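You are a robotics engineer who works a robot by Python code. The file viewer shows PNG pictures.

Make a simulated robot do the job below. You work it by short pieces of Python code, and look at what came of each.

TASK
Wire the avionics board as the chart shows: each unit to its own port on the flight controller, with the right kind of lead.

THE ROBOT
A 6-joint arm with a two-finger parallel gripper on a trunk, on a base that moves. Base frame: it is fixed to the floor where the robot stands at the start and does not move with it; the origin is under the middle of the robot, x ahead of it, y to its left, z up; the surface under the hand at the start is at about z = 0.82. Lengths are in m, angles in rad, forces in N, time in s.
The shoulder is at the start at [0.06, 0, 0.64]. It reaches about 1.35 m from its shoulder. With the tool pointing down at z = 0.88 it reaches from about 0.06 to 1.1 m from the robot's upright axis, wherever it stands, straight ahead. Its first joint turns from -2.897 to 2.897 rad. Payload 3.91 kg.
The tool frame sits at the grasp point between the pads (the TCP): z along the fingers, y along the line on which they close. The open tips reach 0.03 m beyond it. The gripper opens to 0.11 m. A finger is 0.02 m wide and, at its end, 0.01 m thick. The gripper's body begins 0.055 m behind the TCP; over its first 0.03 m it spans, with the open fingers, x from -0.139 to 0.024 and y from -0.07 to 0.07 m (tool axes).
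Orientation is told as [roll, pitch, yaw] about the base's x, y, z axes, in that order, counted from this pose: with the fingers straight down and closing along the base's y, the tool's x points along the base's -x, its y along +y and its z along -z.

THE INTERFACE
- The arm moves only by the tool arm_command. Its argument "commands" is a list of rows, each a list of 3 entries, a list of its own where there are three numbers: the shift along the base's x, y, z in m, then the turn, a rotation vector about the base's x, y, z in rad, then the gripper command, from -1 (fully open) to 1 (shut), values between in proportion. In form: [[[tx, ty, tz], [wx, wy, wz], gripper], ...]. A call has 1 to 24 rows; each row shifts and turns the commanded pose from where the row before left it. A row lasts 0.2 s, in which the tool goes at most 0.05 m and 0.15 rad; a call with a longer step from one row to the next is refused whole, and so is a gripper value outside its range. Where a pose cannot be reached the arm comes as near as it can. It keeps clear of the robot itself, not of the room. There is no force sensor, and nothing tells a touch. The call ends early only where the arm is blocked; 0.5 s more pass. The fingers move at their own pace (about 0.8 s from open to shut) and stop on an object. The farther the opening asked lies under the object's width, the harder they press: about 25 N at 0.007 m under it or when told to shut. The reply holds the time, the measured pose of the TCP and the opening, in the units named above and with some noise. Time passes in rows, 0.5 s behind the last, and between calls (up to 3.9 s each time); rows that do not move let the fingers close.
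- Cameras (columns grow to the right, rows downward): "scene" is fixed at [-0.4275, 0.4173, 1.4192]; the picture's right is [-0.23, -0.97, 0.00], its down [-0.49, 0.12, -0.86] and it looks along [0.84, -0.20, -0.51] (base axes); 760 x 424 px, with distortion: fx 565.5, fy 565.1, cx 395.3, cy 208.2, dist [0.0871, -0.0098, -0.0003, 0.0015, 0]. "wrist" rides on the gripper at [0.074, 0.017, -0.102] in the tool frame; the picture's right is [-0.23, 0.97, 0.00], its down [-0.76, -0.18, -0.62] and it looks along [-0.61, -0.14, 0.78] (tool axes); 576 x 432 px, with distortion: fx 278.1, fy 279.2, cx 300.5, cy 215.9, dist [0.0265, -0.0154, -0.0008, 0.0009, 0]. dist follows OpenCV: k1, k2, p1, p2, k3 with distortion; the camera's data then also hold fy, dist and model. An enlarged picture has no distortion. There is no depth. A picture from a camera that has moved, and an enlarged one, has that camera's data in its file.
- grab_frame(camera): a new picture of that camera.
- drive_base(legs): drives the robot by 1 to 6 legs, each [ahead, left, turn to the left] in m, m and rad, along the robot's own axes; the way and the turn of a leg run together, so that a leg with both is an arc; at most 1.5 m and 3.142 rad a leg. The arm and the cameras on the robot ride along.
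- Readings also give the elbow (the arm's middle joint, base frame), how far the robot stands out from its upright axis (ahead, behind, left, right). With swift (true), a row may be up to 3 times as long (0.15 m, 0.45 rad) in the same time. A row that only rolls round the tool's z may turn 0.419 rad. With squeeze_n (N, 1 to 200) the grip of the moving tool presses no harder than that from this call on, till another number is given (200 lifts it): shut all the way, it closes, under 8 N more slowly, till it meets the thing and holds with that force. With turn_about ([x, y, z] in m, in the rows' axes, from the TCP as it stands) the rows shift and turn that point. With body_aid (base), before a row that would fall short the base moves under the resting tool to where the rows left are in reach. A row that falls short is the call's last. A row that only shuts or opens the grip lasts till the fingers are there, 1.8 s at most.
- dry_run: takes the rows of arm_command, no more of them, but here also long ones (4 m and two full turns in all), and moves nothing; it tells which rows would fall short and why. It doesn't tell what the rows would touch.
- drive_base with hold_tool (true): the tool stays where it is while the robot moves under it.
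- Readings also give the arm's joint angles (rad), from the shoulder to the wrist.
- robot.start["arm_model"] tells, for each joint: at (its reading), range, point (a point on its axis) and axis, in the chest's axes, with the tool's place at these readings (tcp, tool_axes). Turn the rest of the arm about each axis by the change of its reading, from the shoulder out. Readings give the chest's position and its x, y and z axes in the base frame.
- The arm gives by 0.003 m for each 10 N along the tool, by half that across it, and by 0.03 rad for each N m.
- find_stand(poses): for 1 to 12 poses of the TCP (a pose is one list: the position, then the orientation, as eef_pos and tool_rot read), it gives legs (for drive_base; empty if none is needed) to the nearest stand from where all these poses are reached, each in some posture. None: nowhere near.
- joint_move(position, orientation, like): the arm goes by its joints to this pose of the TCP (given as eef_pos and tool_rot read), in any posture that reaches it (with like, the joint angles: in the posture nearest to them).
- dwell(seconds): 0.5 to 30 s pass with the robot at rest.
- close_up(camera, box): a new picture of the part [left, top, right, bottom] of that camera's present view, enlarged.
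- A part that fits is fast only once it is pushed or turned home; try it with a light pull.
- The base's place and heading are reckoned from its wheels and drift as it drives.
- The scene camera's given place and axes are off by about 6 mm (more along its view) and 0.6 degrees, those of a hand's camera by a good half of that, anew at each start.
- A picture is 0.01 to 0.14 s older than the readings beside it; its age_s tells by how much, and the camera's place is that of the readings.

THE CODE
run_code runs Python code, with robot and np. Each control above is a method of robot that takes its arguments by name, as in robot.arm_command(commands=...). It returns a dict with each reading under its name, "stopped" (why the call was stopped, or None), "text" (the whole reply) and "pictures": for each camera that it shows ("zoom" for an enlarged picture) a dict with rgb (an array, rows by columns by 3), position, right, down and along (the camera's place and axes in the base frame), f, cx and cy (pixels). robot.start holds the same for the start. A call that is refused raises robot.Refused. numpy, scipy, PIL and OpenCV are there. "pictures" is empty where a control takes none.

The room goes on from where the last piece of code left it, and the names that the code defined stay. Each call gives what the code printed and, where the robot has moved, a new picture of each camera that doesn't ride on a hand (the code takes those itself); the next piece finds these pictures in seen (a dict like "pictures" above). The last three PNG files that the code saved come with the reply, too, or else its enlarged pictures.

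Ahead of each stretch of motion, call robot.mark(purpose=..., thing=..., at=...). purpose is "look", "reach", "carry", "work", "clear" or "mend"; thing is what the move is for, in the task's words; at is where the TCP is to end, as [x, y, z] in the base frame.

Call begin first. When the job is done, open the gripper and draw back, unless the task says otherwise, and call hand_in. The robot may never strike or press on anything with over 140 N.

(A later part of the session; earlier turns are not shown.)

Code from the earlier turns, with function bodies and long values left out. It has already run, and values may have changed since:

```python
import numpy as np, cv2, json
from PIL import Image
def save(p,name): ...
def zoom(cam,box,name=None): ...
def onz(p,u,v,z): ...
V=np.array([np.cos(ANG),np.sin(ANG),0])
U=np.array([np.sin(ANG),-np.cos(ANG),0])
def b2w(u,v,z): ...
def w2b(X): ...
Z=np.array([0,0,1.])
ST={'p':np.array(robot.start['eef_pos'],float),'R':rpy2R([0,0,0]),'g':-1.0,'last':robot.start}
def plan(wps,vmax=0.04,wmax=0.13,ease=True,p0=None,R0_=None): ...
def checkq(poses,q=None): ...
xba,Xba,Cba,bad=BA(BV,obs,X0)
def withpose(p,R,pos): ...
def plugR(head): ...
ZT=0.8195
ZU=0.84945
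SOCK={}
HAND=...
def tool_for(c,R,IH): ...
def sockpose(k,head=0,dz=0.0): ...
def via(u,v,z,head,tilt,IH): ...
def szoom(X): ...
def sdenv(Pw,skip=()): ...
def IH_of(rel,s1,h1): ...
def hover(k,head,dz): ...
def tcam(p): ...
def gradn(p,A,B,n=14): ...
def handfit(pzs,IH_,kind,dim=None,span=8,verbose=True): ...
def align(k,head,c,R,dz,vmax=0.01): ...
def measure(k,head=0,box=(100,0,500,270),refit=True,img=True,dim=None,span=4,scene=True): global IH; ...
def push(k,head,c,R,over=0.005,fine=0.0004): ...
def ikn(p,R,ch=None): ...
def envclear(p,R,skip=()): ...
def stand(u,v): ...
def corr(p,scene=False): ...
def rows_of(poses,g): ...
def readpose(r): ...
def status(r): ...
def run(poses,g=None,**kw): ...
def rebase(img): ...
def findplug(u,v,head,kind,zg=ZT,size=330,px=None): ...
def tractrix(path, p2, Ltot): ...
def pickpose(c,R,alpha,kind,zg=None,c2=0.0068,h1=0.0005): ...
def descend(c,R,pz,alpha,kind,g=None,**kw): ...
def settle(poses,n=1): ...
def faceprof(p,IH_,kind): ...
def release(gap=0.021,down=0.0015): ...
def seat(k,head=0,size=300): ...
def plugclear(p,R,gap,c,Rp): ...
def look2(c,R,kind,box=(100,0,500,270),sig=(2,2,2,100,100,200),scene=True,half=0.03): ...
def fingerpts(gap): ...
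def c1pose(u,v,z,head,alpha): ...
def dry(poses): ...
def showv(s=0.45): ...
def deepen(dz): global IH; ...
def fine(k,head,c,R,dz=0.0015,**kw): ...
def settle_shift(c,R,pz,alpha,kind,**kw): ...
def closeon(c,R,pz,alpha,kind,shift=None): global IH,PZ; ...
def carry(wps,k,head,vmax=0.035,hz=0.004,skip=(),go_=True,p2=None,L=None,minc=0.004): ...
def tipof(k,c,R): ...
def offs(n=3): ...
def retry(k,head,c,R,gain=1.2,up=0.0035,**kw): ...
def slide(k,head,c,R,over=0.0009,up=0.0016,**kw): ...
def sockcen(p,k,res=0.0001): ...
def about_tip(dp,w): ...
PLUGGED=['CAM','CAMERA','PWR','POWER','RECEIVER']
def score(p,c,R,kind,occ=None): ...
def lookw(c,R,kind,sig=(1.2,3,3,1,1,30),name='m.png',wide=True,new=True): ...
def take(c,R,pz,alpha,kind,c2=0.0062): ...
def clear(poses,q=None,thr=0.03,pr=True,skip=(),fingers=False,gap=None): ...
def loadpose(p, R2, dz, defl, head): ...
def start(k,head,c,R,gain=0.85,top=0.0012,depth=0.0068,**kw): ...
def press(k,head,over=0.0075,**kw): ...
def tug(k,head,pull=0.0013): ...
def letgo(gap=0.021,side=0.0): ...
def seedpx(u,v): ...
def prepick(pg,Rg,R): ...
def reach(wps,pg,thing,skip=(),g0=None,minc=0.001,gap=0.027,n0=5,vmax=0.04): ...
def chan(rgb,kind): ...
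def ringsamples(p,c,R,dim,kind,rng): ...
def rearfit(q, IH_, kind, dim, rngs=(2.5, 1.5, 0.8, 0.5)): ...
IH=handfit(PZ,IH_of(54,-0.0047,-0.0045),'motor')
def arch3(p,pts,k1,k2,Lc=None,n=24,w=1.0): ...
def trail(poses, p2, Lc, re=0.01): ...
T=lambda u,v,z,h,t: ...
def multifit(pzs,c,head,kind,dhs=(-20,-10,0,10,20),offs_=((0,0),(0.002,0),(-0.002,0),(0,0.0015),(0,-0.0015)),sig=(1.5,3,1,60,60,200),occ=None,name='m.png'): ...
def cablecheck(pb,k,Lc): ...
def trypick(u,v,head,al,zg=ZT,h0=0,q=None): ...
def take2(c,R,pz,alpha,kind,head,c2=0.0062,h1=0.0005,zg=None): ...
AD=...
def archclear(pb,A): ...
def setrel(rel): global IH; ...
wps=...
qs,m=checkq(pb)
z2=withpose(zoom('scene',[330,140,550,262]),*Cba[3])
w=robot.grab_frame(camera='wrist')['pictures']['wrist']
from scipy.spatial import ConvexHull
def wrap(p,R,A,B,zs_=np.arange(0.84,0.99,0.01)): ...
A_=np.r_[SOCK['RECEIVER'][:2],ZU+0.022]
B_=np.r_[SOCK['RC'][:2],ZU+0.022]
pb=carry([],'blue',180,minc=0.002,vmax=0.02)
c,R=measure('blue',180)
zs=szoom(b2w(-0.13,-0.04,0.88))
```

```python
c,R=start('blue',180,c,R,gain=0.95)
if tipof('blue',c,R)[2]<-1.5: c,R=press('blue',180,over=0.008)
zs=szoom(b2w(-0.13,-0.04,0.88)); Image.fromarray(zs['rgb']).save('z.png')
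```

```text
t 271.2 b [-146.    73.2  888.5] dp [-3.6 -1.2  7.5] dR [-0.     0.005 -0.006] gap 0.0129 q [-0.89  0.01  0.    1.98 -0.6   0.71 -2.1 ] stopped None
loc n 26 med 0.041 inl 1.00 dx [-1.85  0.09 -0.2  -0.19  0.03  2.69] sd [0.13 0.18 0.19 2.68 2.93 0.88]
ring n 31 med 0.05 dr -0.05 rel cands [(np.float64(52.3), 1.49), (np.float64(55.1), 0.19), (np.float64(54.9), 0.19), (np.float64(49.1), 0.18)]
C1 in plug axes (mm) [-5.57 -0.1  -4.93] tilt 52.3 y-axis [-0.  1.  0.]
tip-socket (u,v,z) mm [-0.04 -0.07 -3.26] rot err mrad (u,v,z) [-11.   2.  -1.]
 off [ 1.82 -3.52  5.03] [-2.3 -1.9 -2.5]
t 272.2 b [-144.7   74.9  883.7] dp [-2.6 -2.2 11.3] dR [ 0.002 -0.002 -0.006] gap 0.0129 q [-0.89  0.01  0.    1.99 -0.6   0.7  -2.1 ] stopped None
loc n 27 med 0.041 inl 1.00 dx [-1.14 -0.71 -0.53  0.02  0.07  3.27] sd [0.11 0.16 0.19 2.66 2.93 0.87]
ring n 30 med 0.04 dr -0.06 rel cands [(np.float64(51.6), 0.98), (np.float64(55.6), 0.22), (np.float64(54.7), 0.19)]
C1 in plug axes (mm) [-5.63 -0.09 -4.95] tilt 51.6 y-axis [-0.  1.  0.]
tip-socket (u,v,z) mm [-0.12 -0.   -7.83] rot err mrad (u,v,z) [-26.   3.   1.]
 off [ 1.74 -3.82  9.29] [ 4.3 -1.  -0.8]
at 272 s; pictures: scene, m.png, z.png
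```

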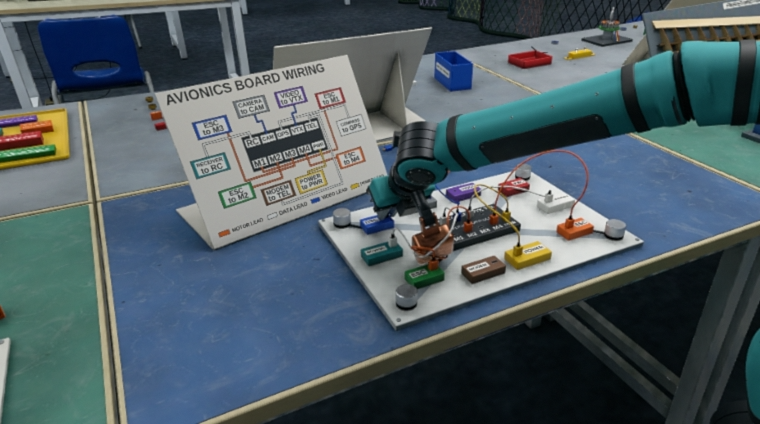

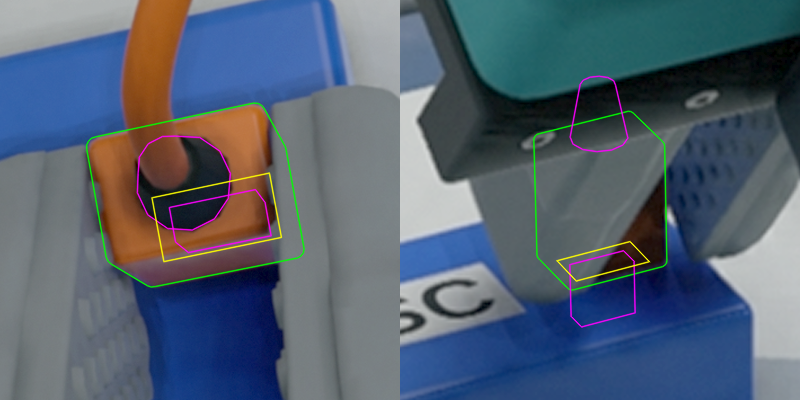

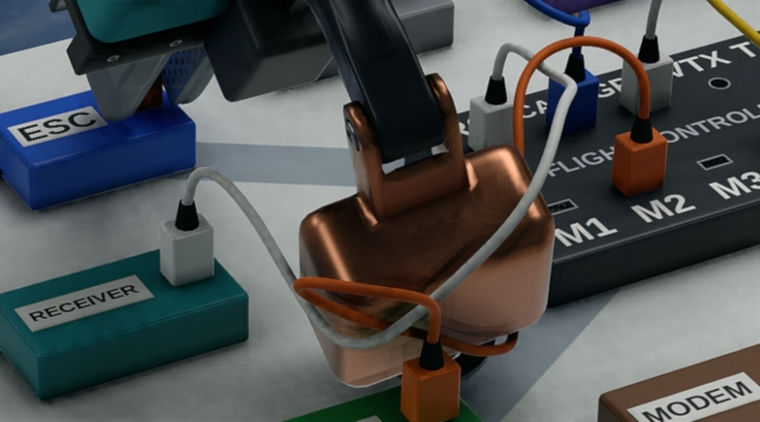

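```python
c,R=tug('blue',180)
assert tipof('blue',c,R)[2]<-7.0
PLUGGED.append('blue'); letgo(0.023)
p0=ST['p']; wps=[(p0+Z*0.026+V*0.006,ST['R'],0.015),(p0+Z*0.05+V*0.045,ST['R'],0.025),T(-0.13,0.17,0.99,175,-26),T(-0.075,0.205,1.04,150,-6)]
pb=plan(wps,vmax=0.035); qs,m=checkq(pb); res=clear(pb,fingers=True); assert m.min()>0.05
run(pb)
z2=withpose(zoom('scene',[330,140,550,262]),*Cba[3]); Image.fromarray(z2['rgb']).resize((1520,844),Image.LANCZOS).save('z.png')
im=seat('blue',180); Image.fromarray(im).save('m.png')
```

```text
t 272.7 b [-144.6   74.8  883.6] dp [-0.4 -1.8  2.6] dR [-0.001  0.015 -0.006] gap 0.0129 q [-0.89  0.01  0.    1.99 -0.61  0.7  -2.09] stopped None
loc n 21 med 0.023 inl 1.00 dx [-1.48  0.7   0.87 -0.55 -0.27  4.4 ] sd [0.12 0.17 0.19 2.83 2.95 0.97]
C1 in plug axes (mm) [-5.63 -0.09 -4.95] tilt 51.6 y-axis [-0.  1.  0.]
tip-socket (u,v,z) mm [-0.08  0.02 -7.79] rot err mrad (u,v,z) [-21.   5.   0.]
rose 0.05
 off [ 1.79 -2.25  0.16] [-12.5   0.3  -0.8]
t 273.4 b [-145.7   75.9  882.5] dp [ 0.1 -0.6  2.7] dR [-0.003  0.007 -0.004] gap 0.0228 q [-0.89  0.01  0.    1.99 -0.62  0.7  -2.09] stopped None
clear: fingers/plug_blue 2@0, fingers/blue 8@0, copper/green 12@0, copper/board 12@0, copper/plug_green 12@0, copper/RECEIVER 18@0 | q [-0.63  0.26  0.    1.31 -0.08  1.5  -2.22]
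t 276.3 b [ -76.1  202.6 1043.1] dp [-2.6  0.6  3.1] dR [ 0.     0.008 -0.002] gap 0.0228 q [-0.63  0.26  0.    1.31 -0.08  1.52 -2.22] stopped None
blue face height 0.15 [0.04 0.02]
at 276 s; pictures: scene, z.png, m.png
```

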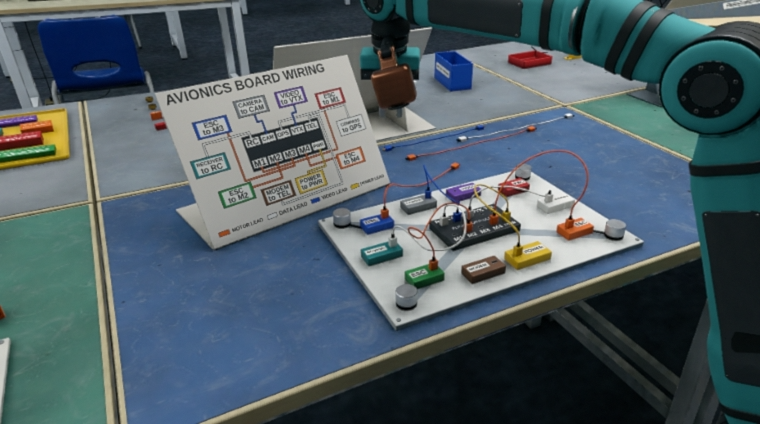

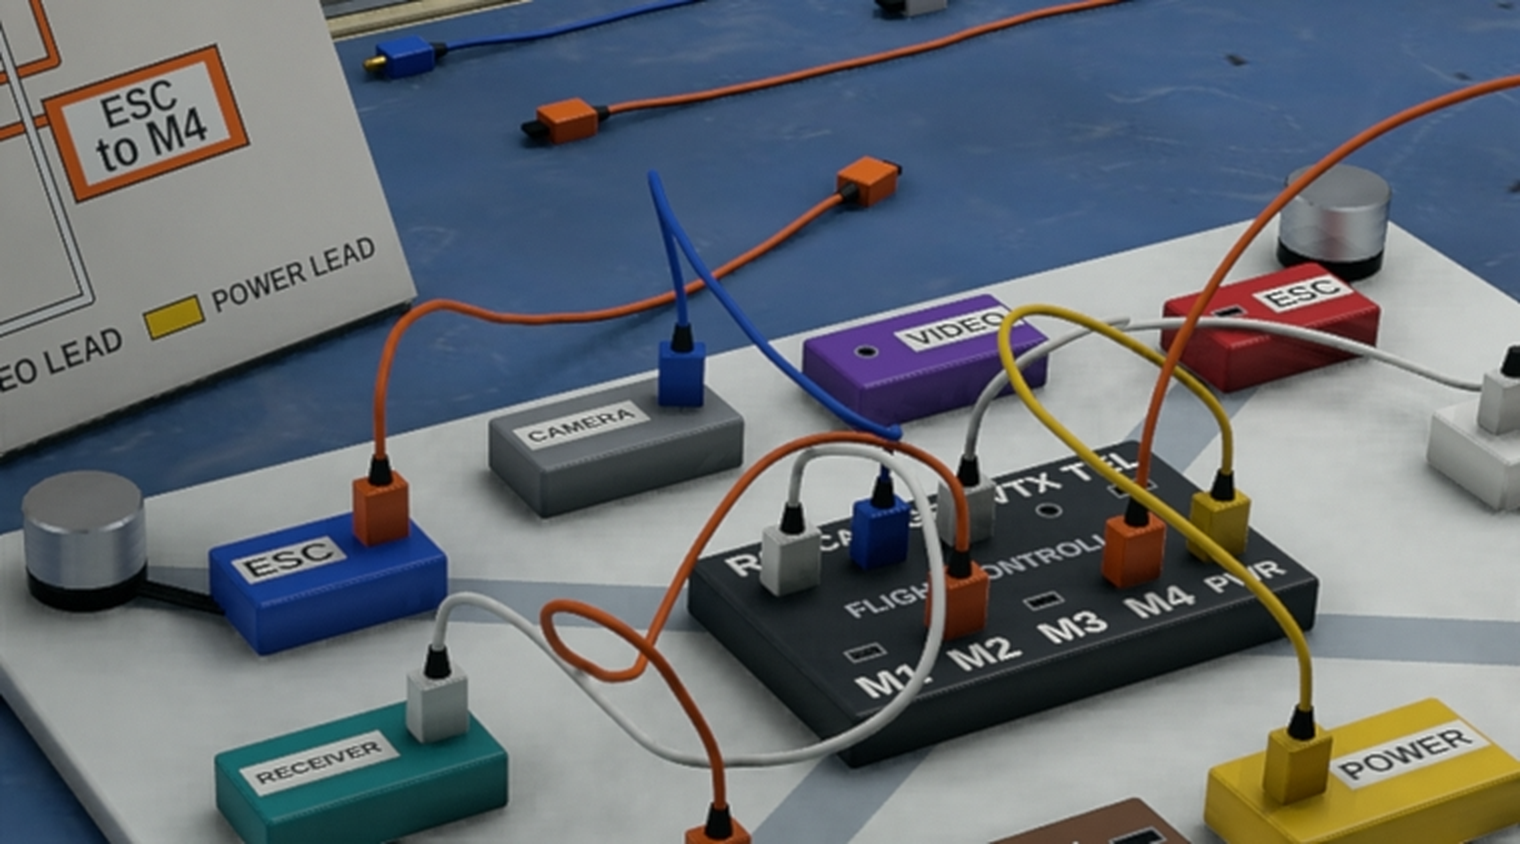

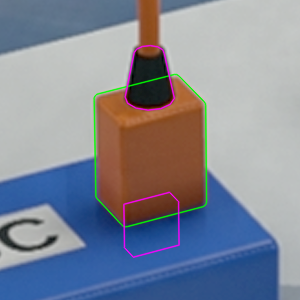

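```python
c0=onz(z2,868/2,182/2,ZT+0.005); cP,RP,im=findplug(*w2b(c0)[:2],-68,'motor'); Image.fromarray(im).save('m.png')
for hh in (-62,-70,-78,-85):
    pg,Rg=pickpose(cP,plugR(hh),55,'motor',c2=0.0063); print(hh,envclear(pg,Rg))
for k,h in (('RC',0),('RECEIVER',0),('M2',180),('green',180),('CAM',0)): seat(k,h)
```

```text
fit n [83] [0] med 0.071 inl 0.98 dx [-0.05  0.73 -0.   -0.05  0.09 28.64] sd [ 0.1   0.07  0.01  1.    1.   12.92] dr 0.00 
motor [127.9 267.4 824.5] [-66.4   0.   -0. ]
-62 cam/table 8, cam/board 18
-70 cam/table 8, body/board 27
-78 cam/table 8, cam/chart 11
-85 cam/chart -2, cam/table 8
RC face height 0.13 [ 0.27 -0.01]
RECEIVER face height -0.10 [0.36 0.  ]
M2 face height 0.16 [-0.08  0.01]
green face height 0.05 [-0.08  0.02]
CAM face height 0.19 [0.42 0.01]
at 276 s; pictures: m.png
```

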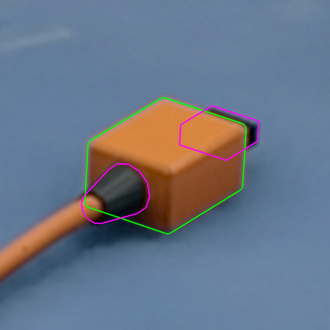

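```python
EOFF=U*0.0012+V*0.0003+Z*0.0014; Rh=plugR(-69)
pg,Rg=pickpose(cP,Rh,54.5,'motor',c2=0.0063)
wps=[T(0.0,0.225,1.05,90,5),T(0.065,0.24,1.02,15,22),T(0.09,0.25,0.945,-50,44)]+prepick(pg,Rg,Rh)
r=reach(wps,pg,'other plug of the blue ESC lead')
c,R,pz=lookw(cP,RP,'motor',sig=(1.2,3,3,1,1,100))
```

```text
34 [2.24 1.58 0.86 1.86 0.44 0.84]
clear: fingers/table 15@33, cam/table 24@33 | q [-0.59  0.33  0.    1.71 -1.01  1.3   1.96]
t 284.2 b [ 98.3 255.5 862.6] dp [-1.   0.2  2.4] dR [-0.    -0.004 -0.001] gap 0.027 q [-0.59  0.32  0.    1.72 -1.01  1.3   1.96] stopped None
scores [np.int64(111), np.int64(33), np.int64(111), np.int64(40), np.int64(30), np.int64(39), np.int64(29), np.int64(5), np.int64(111)] plug [129.7 268.4 824.8] [-67.8   0.   -0. ]
C1 in plug axes (mm) [-12.62  -0.49  13.12] tilt 54.6 y-axis [0.019 1.    0.001]
at 284 s; pictures: scene, m.png
```

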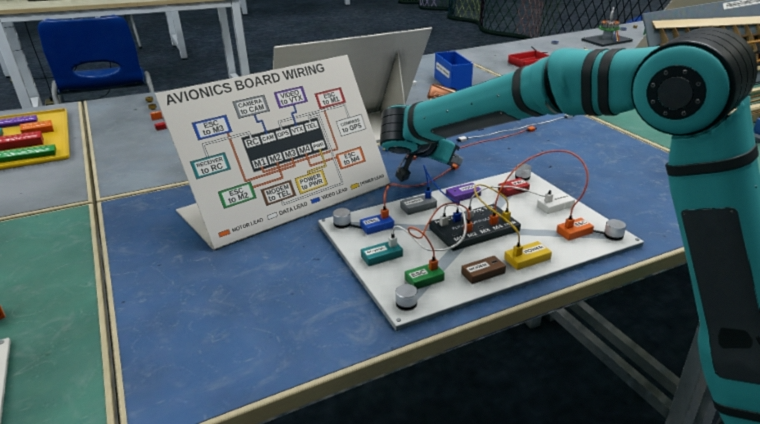

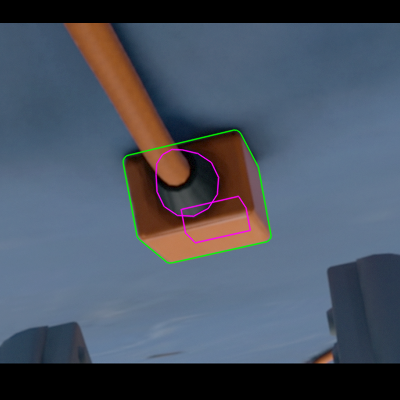

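```python
take2(c,R,pz,54.8,'motor',-69); print(IH[0]*1e3)
```

```text
t 285.0 b [106.3 258.5 845.1] dp [-0.9 -1.3  2.5] dR [ 0.005 -0.005  0.003] gap 0.0269 q [-0.58  0.33  0.    1.73 -1.02  1.28  1.98] stopped None
scores [np.int64(106), np.int64(106), np.int64(106), np.int64(106), np.int64(106)] plug [129.2 268.5 824.3] [-67.7   0.   -0. ]
C1 in plug axes (mm) [-6.55  0.69 -4.29] tilt 54.5 y-axis [0.02  1.    0.002]
shift [ 0.3 -1.3 -0.2]
t 286.2 b [107.9 257.3 844.6] dp [-2.4 -2.2  2.2] dR [-0.002 -0.007 -0.001] gap 0.0129 q [-0.58  0.33  0.    1.73 -1.03  1.28  1.98] stopped None
ring n 25 med 0.06 dr 0.12 rel cands [(np.float64(54.4), 1.33), (np.float64(49.4), 0.06), (np.float64(49.6), 0.05), (np.float64(57.8), 0.05)]
C1 in plug axes (mm) [-5.37 -0.17 -4.57] tilt 54.4 y-axis [ 0.  1. -0.]
[ 3.15642272  0.16778068 31.70387755]
at 286 s; pictures: scene, m.png
```

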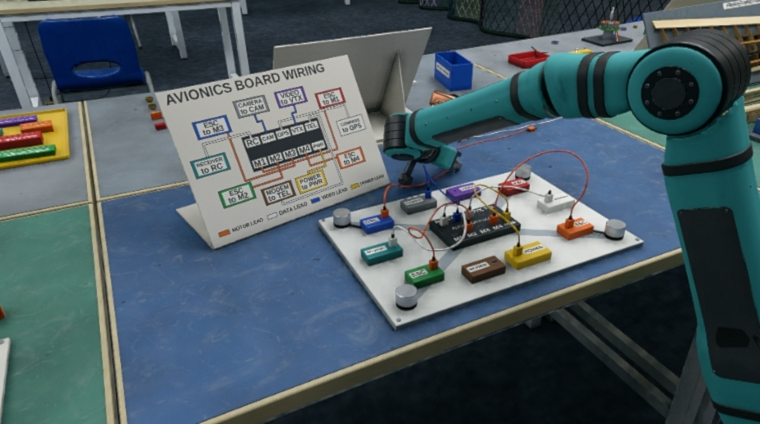

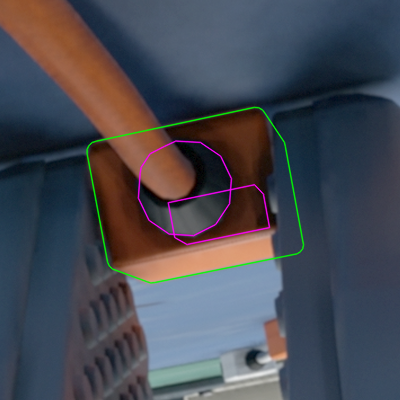

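```python
wps=[(ST['p']+Z*0.022-U*0.004,ST['R'],0.02),via(0.10,0.25,0.93,-65,47,IH),via(0.015,0.19,1.06,-35,40,IH),via(-0.06,0.115,1.135,30,33,IH),via(-0.065,0.035,1.13,105,22,IH),via(-0.02,-0.035,1.075,160,-2,IH),via(0.011,-0.056,0.99,180,-30,IH),via(0.010,-0.052,0.905,180,-35.6,IH)]
pb=plan(wps,vmax=0.035); qs,m=checkq(pb); print(len(pb),np.round(m,2)); res=clear(pb,fingers=True); mx=cablecheck(pb,'blue',0.343); print(archclear(pb,AD))
assert mx<0.33 and m.min()>0.05 and min(a for a,n in res.values())>0.004
robot.mark(purpose='carry',thing='orange motor lead plug to M3',at=[float(x) for x in hover('M3',180,-0.0075)[0]])
run(pb)
z2=withpose(zoom('scene',[360,140,560,251]),*Cba[3]); Image.fromarray(z2['rgb']).resize((1520,844),Image.LANCZOS).save('z.png')
w=robot.grab_frame(camera='wrist')['pictures']['wrist']; Image.fromarray(w['rgb']).resize((1152,864),Image.LANCZOS).save('w.png')
```

```text
44 [2.07 1.09 0.33 1.85 0.3  0.5 ]
clear: fingers/table 8@0, cam/table 16@0 | q [-0.79 -0.37  0.    2.24 -0.45  0.78 -2.34]
cable use max 321 of 343 [321, 281, 263, 279, 296, 298, 301, 304, 301, 293, 271]
{}
t 295.9 b [ 11.4 -77.8 932.7] dp [-4.3 -2.7  3.8] dR [ 0.003  0.01  -0.004] gap 0.0129 q [-0.79 -0.38  0.    2.23 -0.44  0.8  -2.35] stopped None
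at 296 s; pictures: scene, z.png, w.png
```

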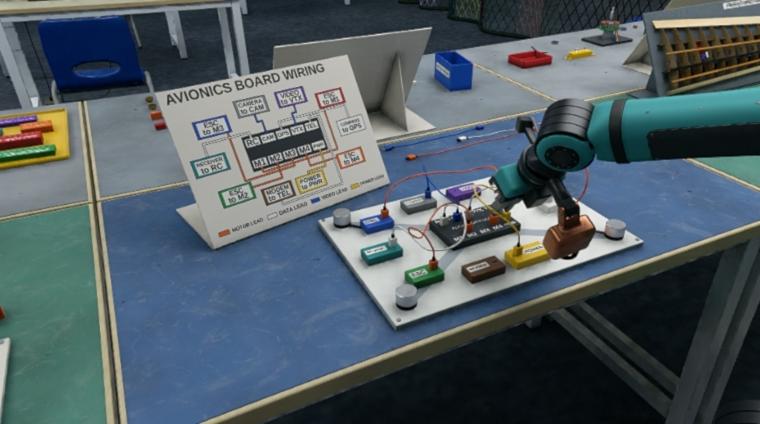

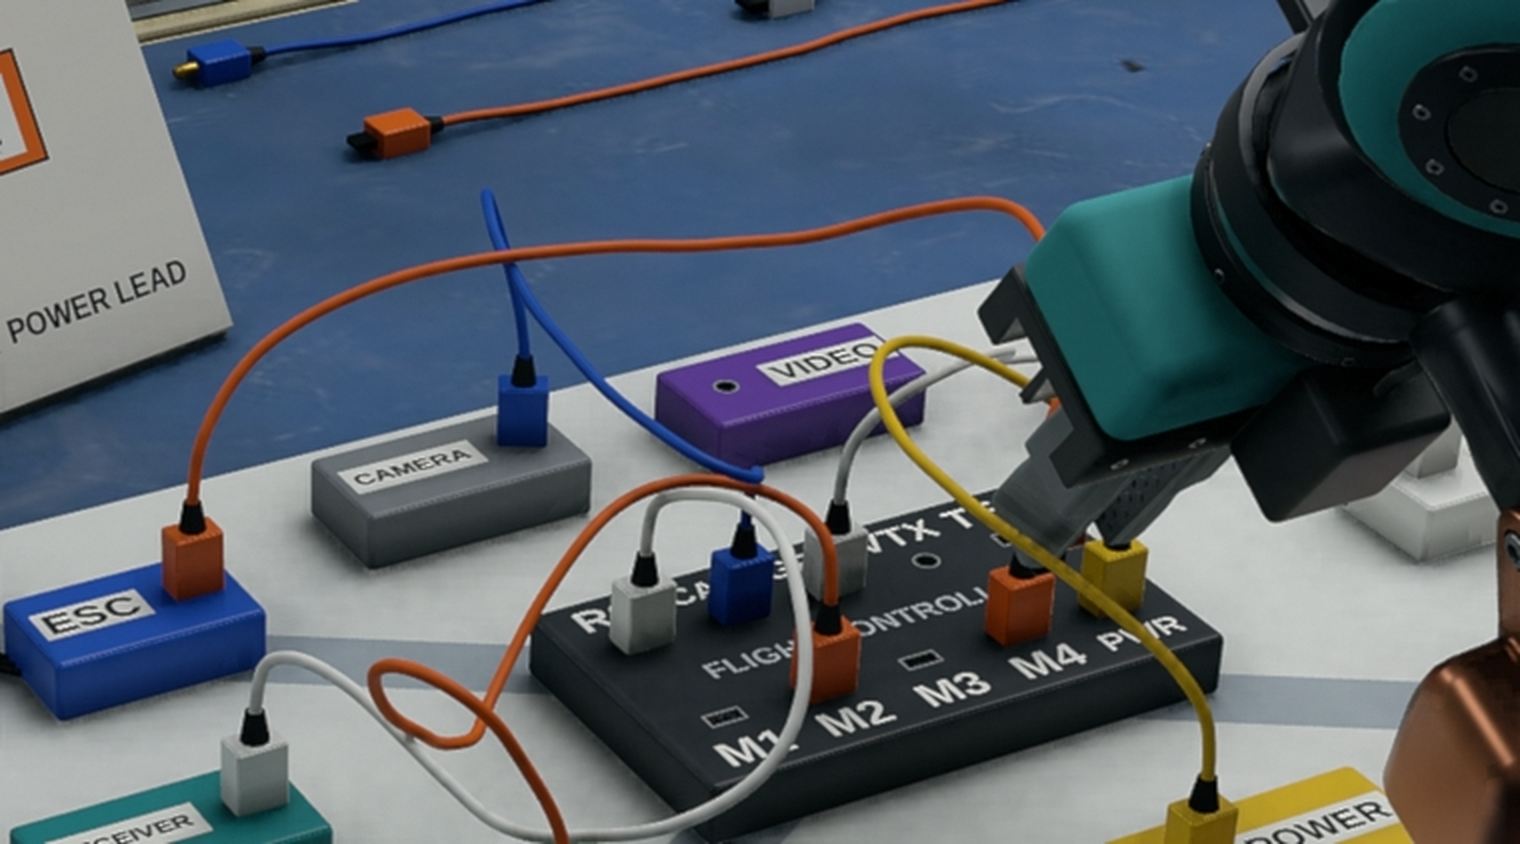

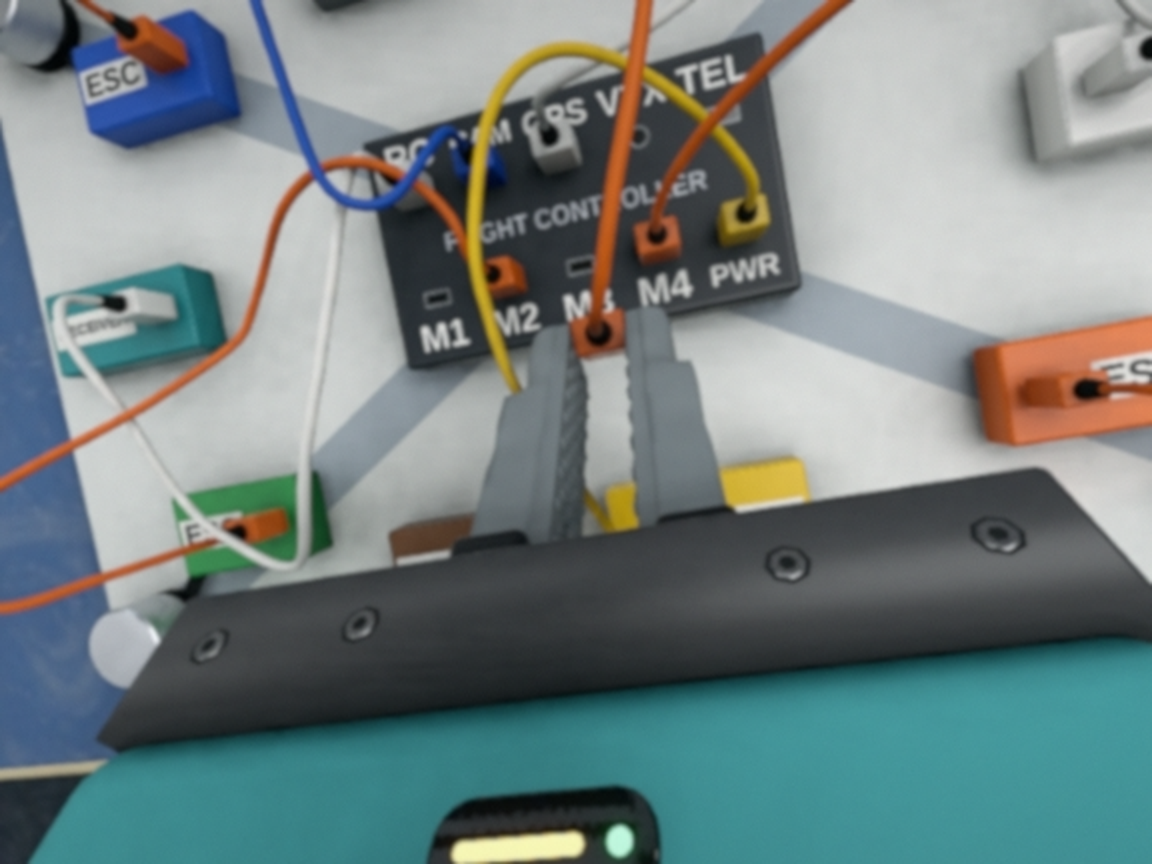

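```python
ST_M3=(corr(w),z2)
EOFF=U*0.0018-V*0.0018+Z*0.0018
pb=carry([via(0.004,-0.032,0.892,180,-35.6,IH)],'M3',180,minc=0.002,vmax=0.02)
c,R=measure('M3',180); offs(1)
w=robot.grab_frame(camera='wrist')['pictures']['wrist']; save(w,'w.png')
```

```text
5 [2.07 1.11 0.32 2.38 1.24 0.66]
clear: fingers/plug_M2 2@4, fingers/plug_M4 6@4, fingers/FC 12@4, copper/POWER 17@4, copper/plug_POWER 19@4, copper/board 22@4 | q [-0.77 -0.29  0.    2.25 -0.48  0.69 -2.31]
seated: copper/POWER 10, copper/board 13
t 297.3 b [  1.8 -41.1 894.9] dp [-0.8 -1.5  2.8] dR [ 0.     0.005 -0.003] gap 0.0129 q [-0.77 -0.3   0.    2.24 -0.48  0.71 -2.31] stopped None
loc n 80 med 0.046 inl 0.96 dx [-0.18 -0.34 -0.34  1.99  1.59  4.72] sd [0.09 0.1  0.12 1.67 1.75 0.52]
ring n 30 med 0.04 dr -0.02 rel cands [(np.float64(53.3), 1.53), (np.float64(58.2), 0.19), (np.float64(55.4), 0.09), (np.float64(55.8), 0.08)]
C1 in plug axes (mm) [-5.39 -0.16 -4.23] tilt 53.3 y-axis [-0.  1. -0.]
tip-socket (u,v,z) mm [-0.36 -0.24  4.44] rot err mrad (u,v,z) [-24.   3.   3.]
 off [ 1.44 -1.95  2.16] [-4.7  2.6  2.6]
at 297 s; pictures: scene, m.png, w.png
```

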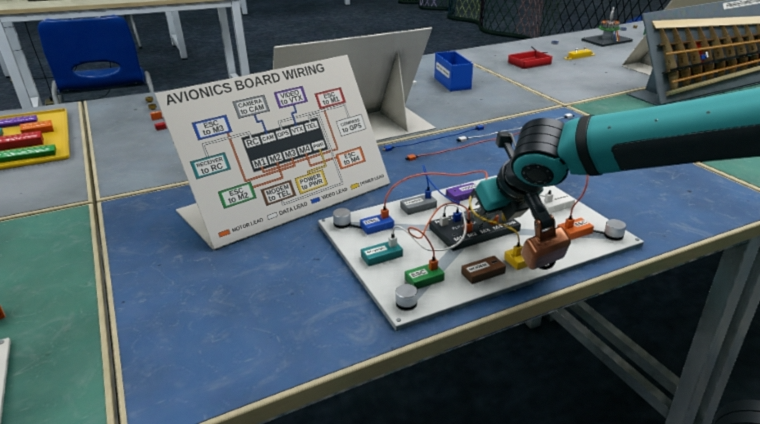

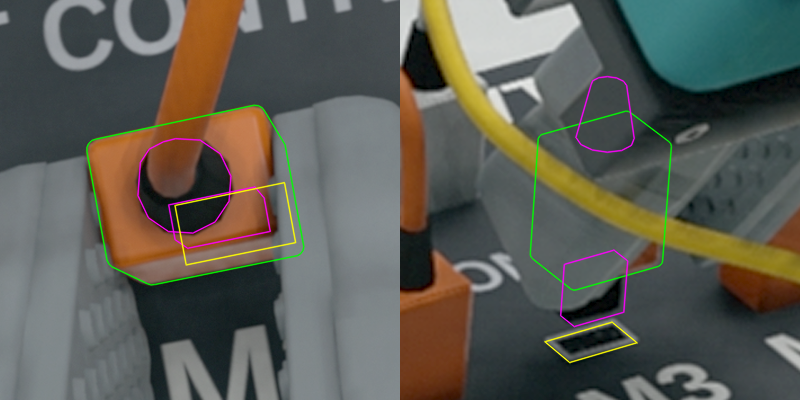

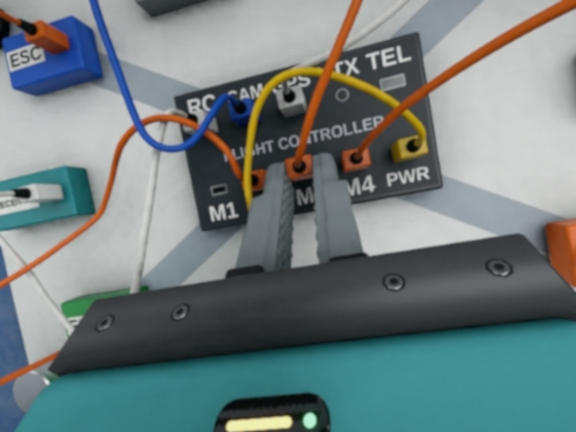

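```python
c,R=start('M3',180,c,R,gain=0.9)
if tipof('M3',c,R)[2]<-1.5: c,R=press('M3',180,over=0.0085)
w=robot.grab_frame(camera='wrist')['pictures']['wrist']; save(w,'w.png')
```

```text
t 298.8 b [  0.8 -42.4 887.1] dp [-2.6 -0.8  6.6] dR [ 0.     0.003 -0.009] gap 0.0129 q [-0.78 -0.3   0.    2.26 -0.52  0.69 -2.27] stopped None
loc n 78 med 0.050 inl 0.92 dx [0.46 1.09 0.64 3.13 1.98 3.87] sd [0.08 0.09 0.12 1.65 1.7  0.54]
ring n 30 med 0.05 dr -0.03 rel cands [(np.float64(52.4), 0.77), (np.float64(55.0), 0.18), (np.float64(56.6), 0.12)]
C1 in plug axes (mm) [-5.44 -0.15 -4.17] tilt 52.4 y-axis [-0.  1. -0.]
tip-socket (u,v,z) mm [ 0.34  0.13 -3.5 ] rot err mrad (u,v,z) [-24.  -1.  -6.]
 off [ 1.85 -2.16  5.44] [-3.9  1.6 -3.4]
t 299.7 b [  2.2 -42.4 881.9] dp [-3.4 -2.4 10.4] dR [ 0.006 -0.008 -0.007] gap 0.0129 q [-0.78 -0.29  0.    2.27 -0.52  0.67 -2.26] stopped None
loc n 77 med 0.050 inl 0.96 dx [-1.72 -0.2  -0.07  2.47  2.01  3.39] sd [0.07 0.08 0.11 1.65 1.68 0.54]
ring n 30 med 0.05 dr -0.04 rel cands [(np.float64(51.8), 1.39), (np.float64(55.9), 0.15), (np.float64(48.7), 0.04), (np.float64(49.7), 0.03)]
C1 in plug axes (mm) [-5.47 -0.04 -4.22] tilt 51.8 y-axis [-0.  1. -0.]
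tip-socket (u,v,z) mm [ 0.16 -0.26 -7.8 ] rot err mrad (u,v,z) [-33.   3.  -4.]
 off [ 1.78 -3.03 10.49] [ 8.   5.1 -1.1]
at 300 s; pictures: scene, m.png, w.png
```

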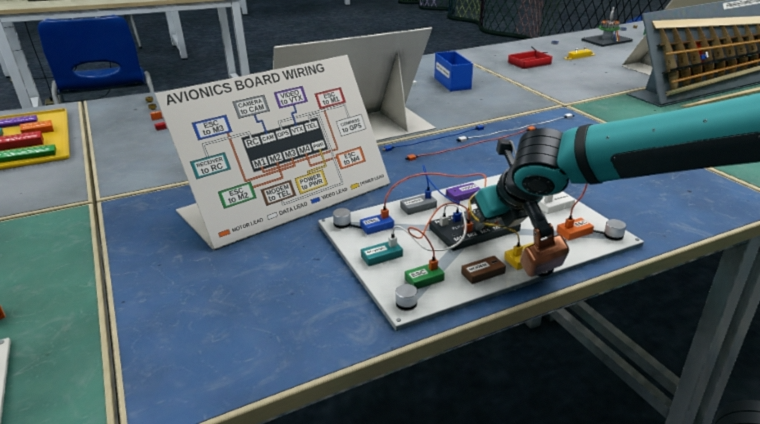

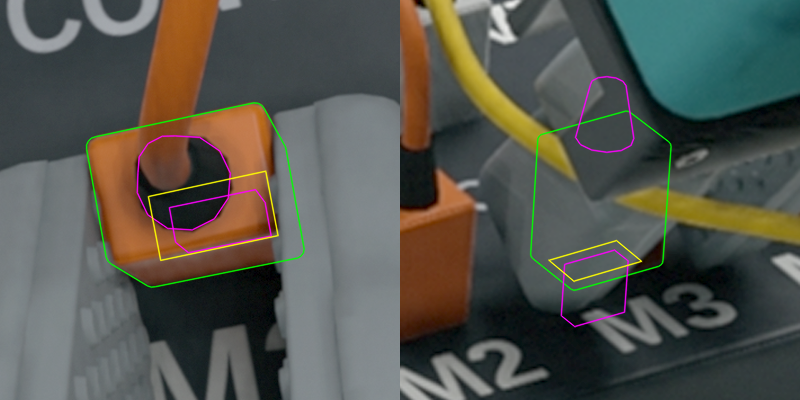

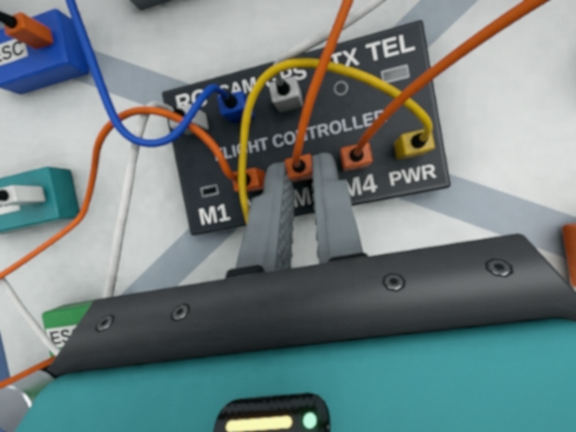

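```python
c,R=tug('M3',180)
assert tipof('M3',c,R)[2]<-7.0
PLUGGED.append('M3'); letgo(0.0175)
cP,RP,im=findplug(0.0582,0.3585,91,'motor'); Image.fromarray(im).save('z.png')
EOFF=U*0.0015+V*0.0*1+Z*0.0016
pg,Rg=pickpose(cP,RP,54.5,'motor',c2=0.0063)
wps=[(ST['p']-ST['R'][:,2]*0.045,ST['R'],0.02),T(0.0,-0.095,1.0,178,-30),T(0.02,0.0,1.085,158,-8),T(0.06,0.18,1.06,122,25),T(0.09,0.325,0.945,97,48)]+prepick(pg,Rg,RP)
pb=plan(wps); qs,m=checkq(pb); print(len(pb),np.round(m,2)); res=clear(pb,fingers=True,skip=('plug_M3',)); print(archclear(pb,AD)); clear([(pg,Rg)],q=qs[-1])
```

```text
t 300.4 b [  2.4 -42.4 881.9] dp [-1.  -2.   1.3] dR [ 0.002  0.012 -0.004] gap 0.0128 q [-0.77 -0.3   0.    2.27 -0.52  0.67 -2.27] stopped None
loc n 77 med 0.054 inl 0.95 dx [-0.15 -0.3  -1.04  3.19  2.78  3.36] sd [0.07 0.08 0.11 1.65 1.7  0.54]
C1 in plug axes (mm) [-5.47 -0.04 -4.22] tilt 51.8 y-axis [-0.  1.  0.]
tip-socket (u,v,z) mm [ 0.16 -0.26 -7.77] rot err mrad (u,v,z) [-30.   5.   1.]
rose 0.03
 off [ 1.77 -1.38  0.82] [-11.3   7.5   3.3]
t 301.1 b [  2.8 -43.6 884.5] dp [-2.3 -2.8  5.2] dR [-0.     0.005 -0.005] gap 0.0179 q [-0.78 -0.3   0.    2.27 -0.53  0.67 -2.26] stopped None
fit n [84] [0] med 0.072 inl 0.69 dx [ 0.03  0.22 -0.    0.09 -0.05 10.9 ] sd [ 0.08  0.1   0.01  1.    1.   20.53] dr 0.00 
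motor [ 58.2 358.3 824.5] [91.6 -0.   0. ]
26 [2.03 1.08 0.29 1.9  0.26 0.61]
clear: fingers/plug_M2 0@0, fingers/plug_M4 4@0, fingers/FC 8@0, fingers/table 15@25, copper/POWER 15@0, copper/board 17@0 | q [-0.18  0.53  0.    1.4   0.96  1.43 -1.92]
{'fingers': (np.float64(0.0137), 0)}
clear: cam/table 9@0 | q [-0.18  0.53  0.    1.42  0.97  1.42 -1.93]
at 301 s; pictures: scene, m.png, z.png
```

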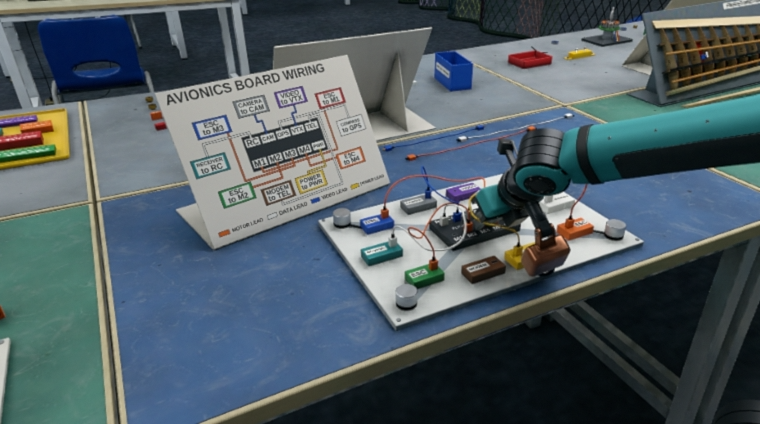

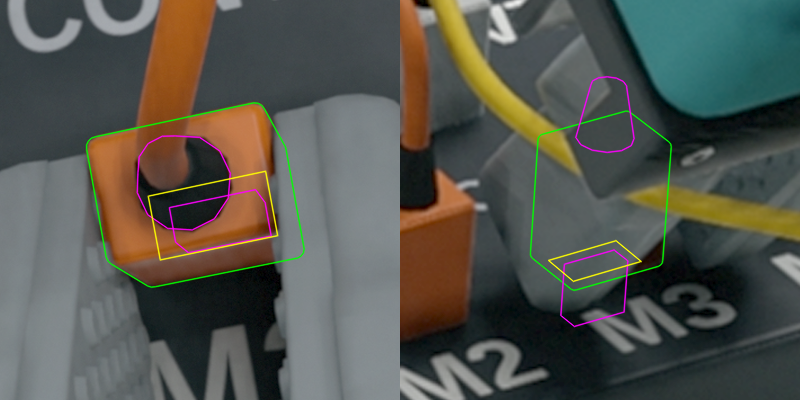

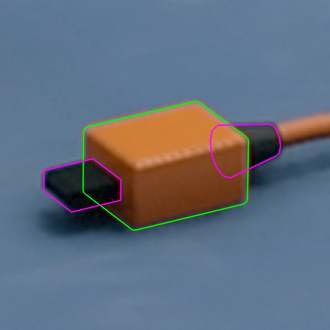

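```python
r=reach(wps,pg,'orange motor lead for the red ESC',skip=('plug_M3',),n0=6,minc=-0.001)
im=seat('M3',180); Image.fromarray(im).save('z2.png')
c,R,pz=lookw(cP,RP,'motor')
z2=withpose(zoom('scene',[380,140,580,251]),*Cba[3]); Image.fromarray(z2['rgb']).resize((1520,844),Image.LANCZOS).save('z.png')
```

```text
26 [2.03 1.08 0.29 1.9  0.26 0.61]
clear: fingers/plug_M2 0@0, fingers/plug_M4 4@0, fingers/FC 8@0, fingers/table 15@25, copper/POWER 15@0, copper/board 17@0 | q [-0.18  0.53  0.    1.4   0.96  1.43 -1.92]
t 307.3 b [ 88.  355.4 863.1] dp [-3.3 -2.3  3.1] dR [ 0.007  0.007 -0.002] gap 0.0269 q [-0.18  0.52  0.    1.41  0.96  1.44 -1.91] stopped None
M3 face height 0.38 [0.26 0.01]
scores [np.int64(109), np.int64(25), np.int64(109), np.int64(109), np.int64(109), np.int64(103), np.int64(31), np.int64(31), np.int64(16)] plug [ 58.3 360.1 824. ] [91.3 -0.   0. ]
C1 in plug axes (mm) [-9.57  2.08 13.56] tilt 54.8 y-axis [-0.006  1.     0.005]
at 307 s; pictures: scene, z2.png, m.png, z.png
```

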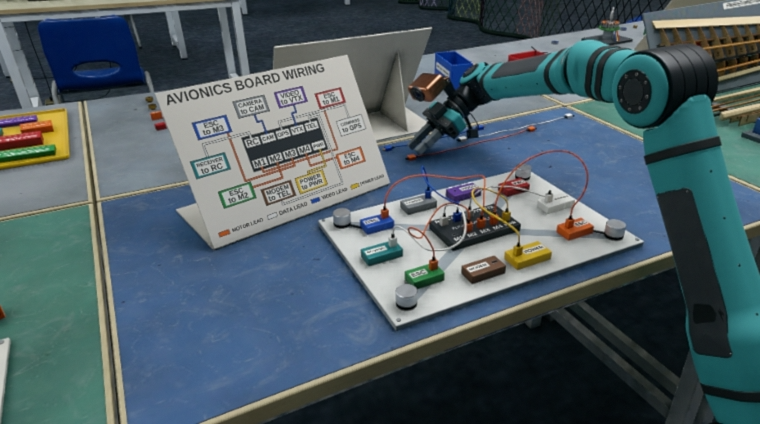

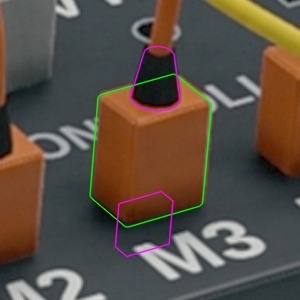

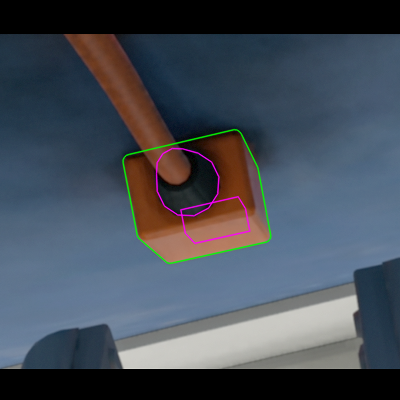

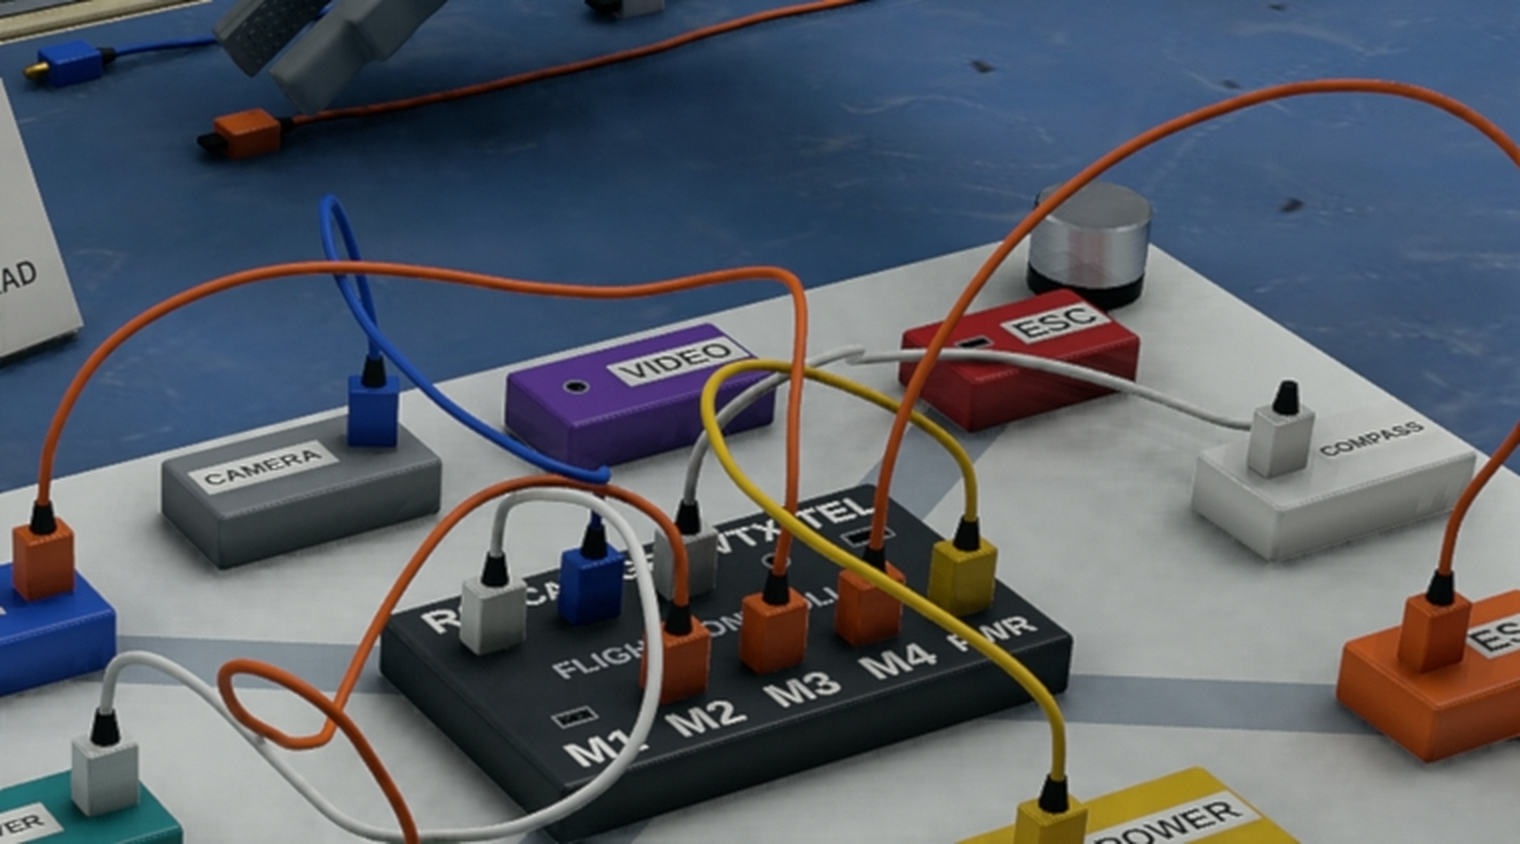

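```python
take(c+Z*0.0002,R,pz,54.5,'motor'); print(IH[0]*1e3)
wps=[(ST['p']+Z*0.022+U*0.003,ST['R'],0.02),via(0.08,0.335,0.905,86,44,IH),via(0.125,0.25,0.95,48,10,IH),via(0.148,0.175,0.935,10,-25,IH),via(0.151,0.135,0.895,0,-36.5,IH)]
pb=carry(wps,'red',0,go_=False,minc=0.002); tr=trail(pb,(0.43,0.365),0.343)
```

```text
t 308.1 b [ 82.9 358.7 845.2] dp [-2.  -1.1  2.9] dR [ 0.01   0.006 -0.005] gap 0.027 q [-0.18  0.52  0.    1.44  0.97  1.41 -1.93] stopped None
scores [np.int64(121)] plug [ 58.9 358.8 824.7] [91.3 -0.   0. ]
C1 in plug axes (mm) [-6.1   1.06 -4.31] tilt 54.5 y-axis [ 0.002  1.    -0.001]
shift [ 0.9  0.9 -0.2]
t 308.9 b [ 83.3 359.4 846.2] dp [-2.1 -2.4  4. ] dR [ 0.003  0.01  -0.002] gap 0.0131 q [-0.18  0.52  0.    1.43  0.96  1.41 -1.92] stopped None
ring n 30 med 0.04 dr 0.01 rel cands [(np.float64(47.4), 1.71), (np.float64(54.0), 1.29), (np.float64(53.8), 1.28), (np.float64(54.3), 1.26)]
C1 in plug axes (mm) [-6.06 -0.09 -5.1 ] tilt 47.4 y-axis [-0.  1. -0.]
[ 2.14060901  0.09264057 31.01685188]
24 [2.53 1.53 0.96 1.9  0.03 1.08]
clear: fingers/table 7@0, fingers/red 11@23, copper/table 15@23, cam/table 17@0, fingers/board 30@23 | q [-0.31  0.32  0.    1.61  0.05  1.96  0.07]
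seated: copper/table 5, body/motor3 47
plug2 [[430, 365], [430, 365], [430, 365], [430, 365], [430, 365], [430, 365], [425, 363], [420, 360], [414, 356], [410, 353], [397, 341], [389, 334]] end [389. 334.] 
slack [6, 13, 16, 14, 7, 1, -1, -1, -1, 0, -3, 2] cable clear (np.float64(0.0184), 'motor3', array([389., 334.]))
at 309 s; pictures: scene, m.png
```

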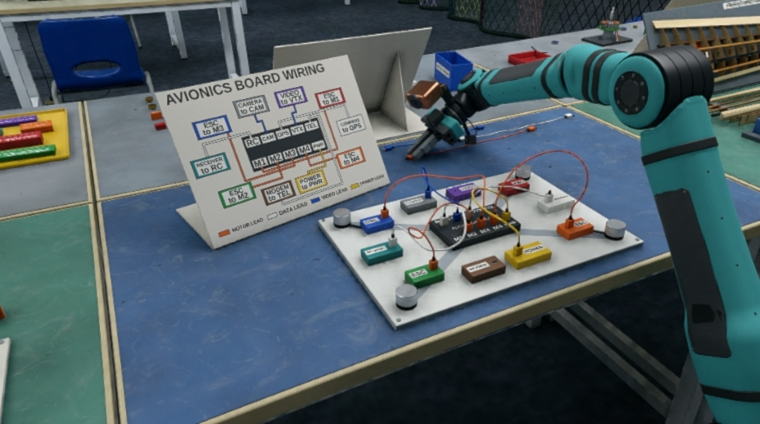

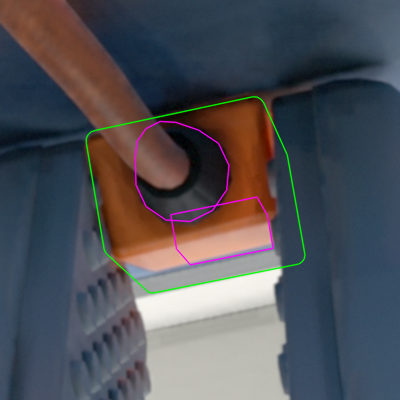

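```python
setrel(54.0); EOFF=U*0.0018+V*0.0018+Z*0.002
wps=[(ST['p']+Z*0.022+U*0.003,ST['R'],0.02),via(0.08,0.335,0.905,86,44,IH),via(0.125,0.25,0.94,48,10,IH),via(0.148,0.18,0.925,10,-24,IH),via(0.150,0.135,0.892,0,-36,IH)]
pb=plan(wps,vmax=0.035); qs,m=checkq(pb); print(len(pb),np.round(m,2)); res=clear(pb,fingers=True); assert m.min()>0.05 and min(a for a,n in res.values())>0.004
robot.mark(purpose='carry',thing='orange motor lead plug to the red ESC',at=[float(x) for x in hover('red',0,-0.0075)[0]])
run(pb)
z2=szoom(b2w(0.16,0.11,0.87)); Image.fromarray(z2['rgb']).resize((1520,844),Image.LANCZOS).save('z.png')
w=robot.grab_frame(camera='wrist')['pictures']['wrist']; Image.fromarray(w['rgb']).resize((1152,864),Image.LANCZOS).save('w.png')
```

```text
20 [2.53 1.53 1.06 1.9  0.08 1.08]
clear: fingers/table 8@0, cam/table 17@0 | q [-0.3   0.34  0.    1.5   0.04  1.93  0.07]
t 313.5 b [151.2 153.2 918.5] dp [-2.4 -1.8  2.6] dR [-0.003 -0.007 -0.007] gap 0.013 q [-0.3   0.32  0.    1.51  0.04  1.92  0.08] stopped None
at 313 s; pictures: scene, z.png, w.png
```

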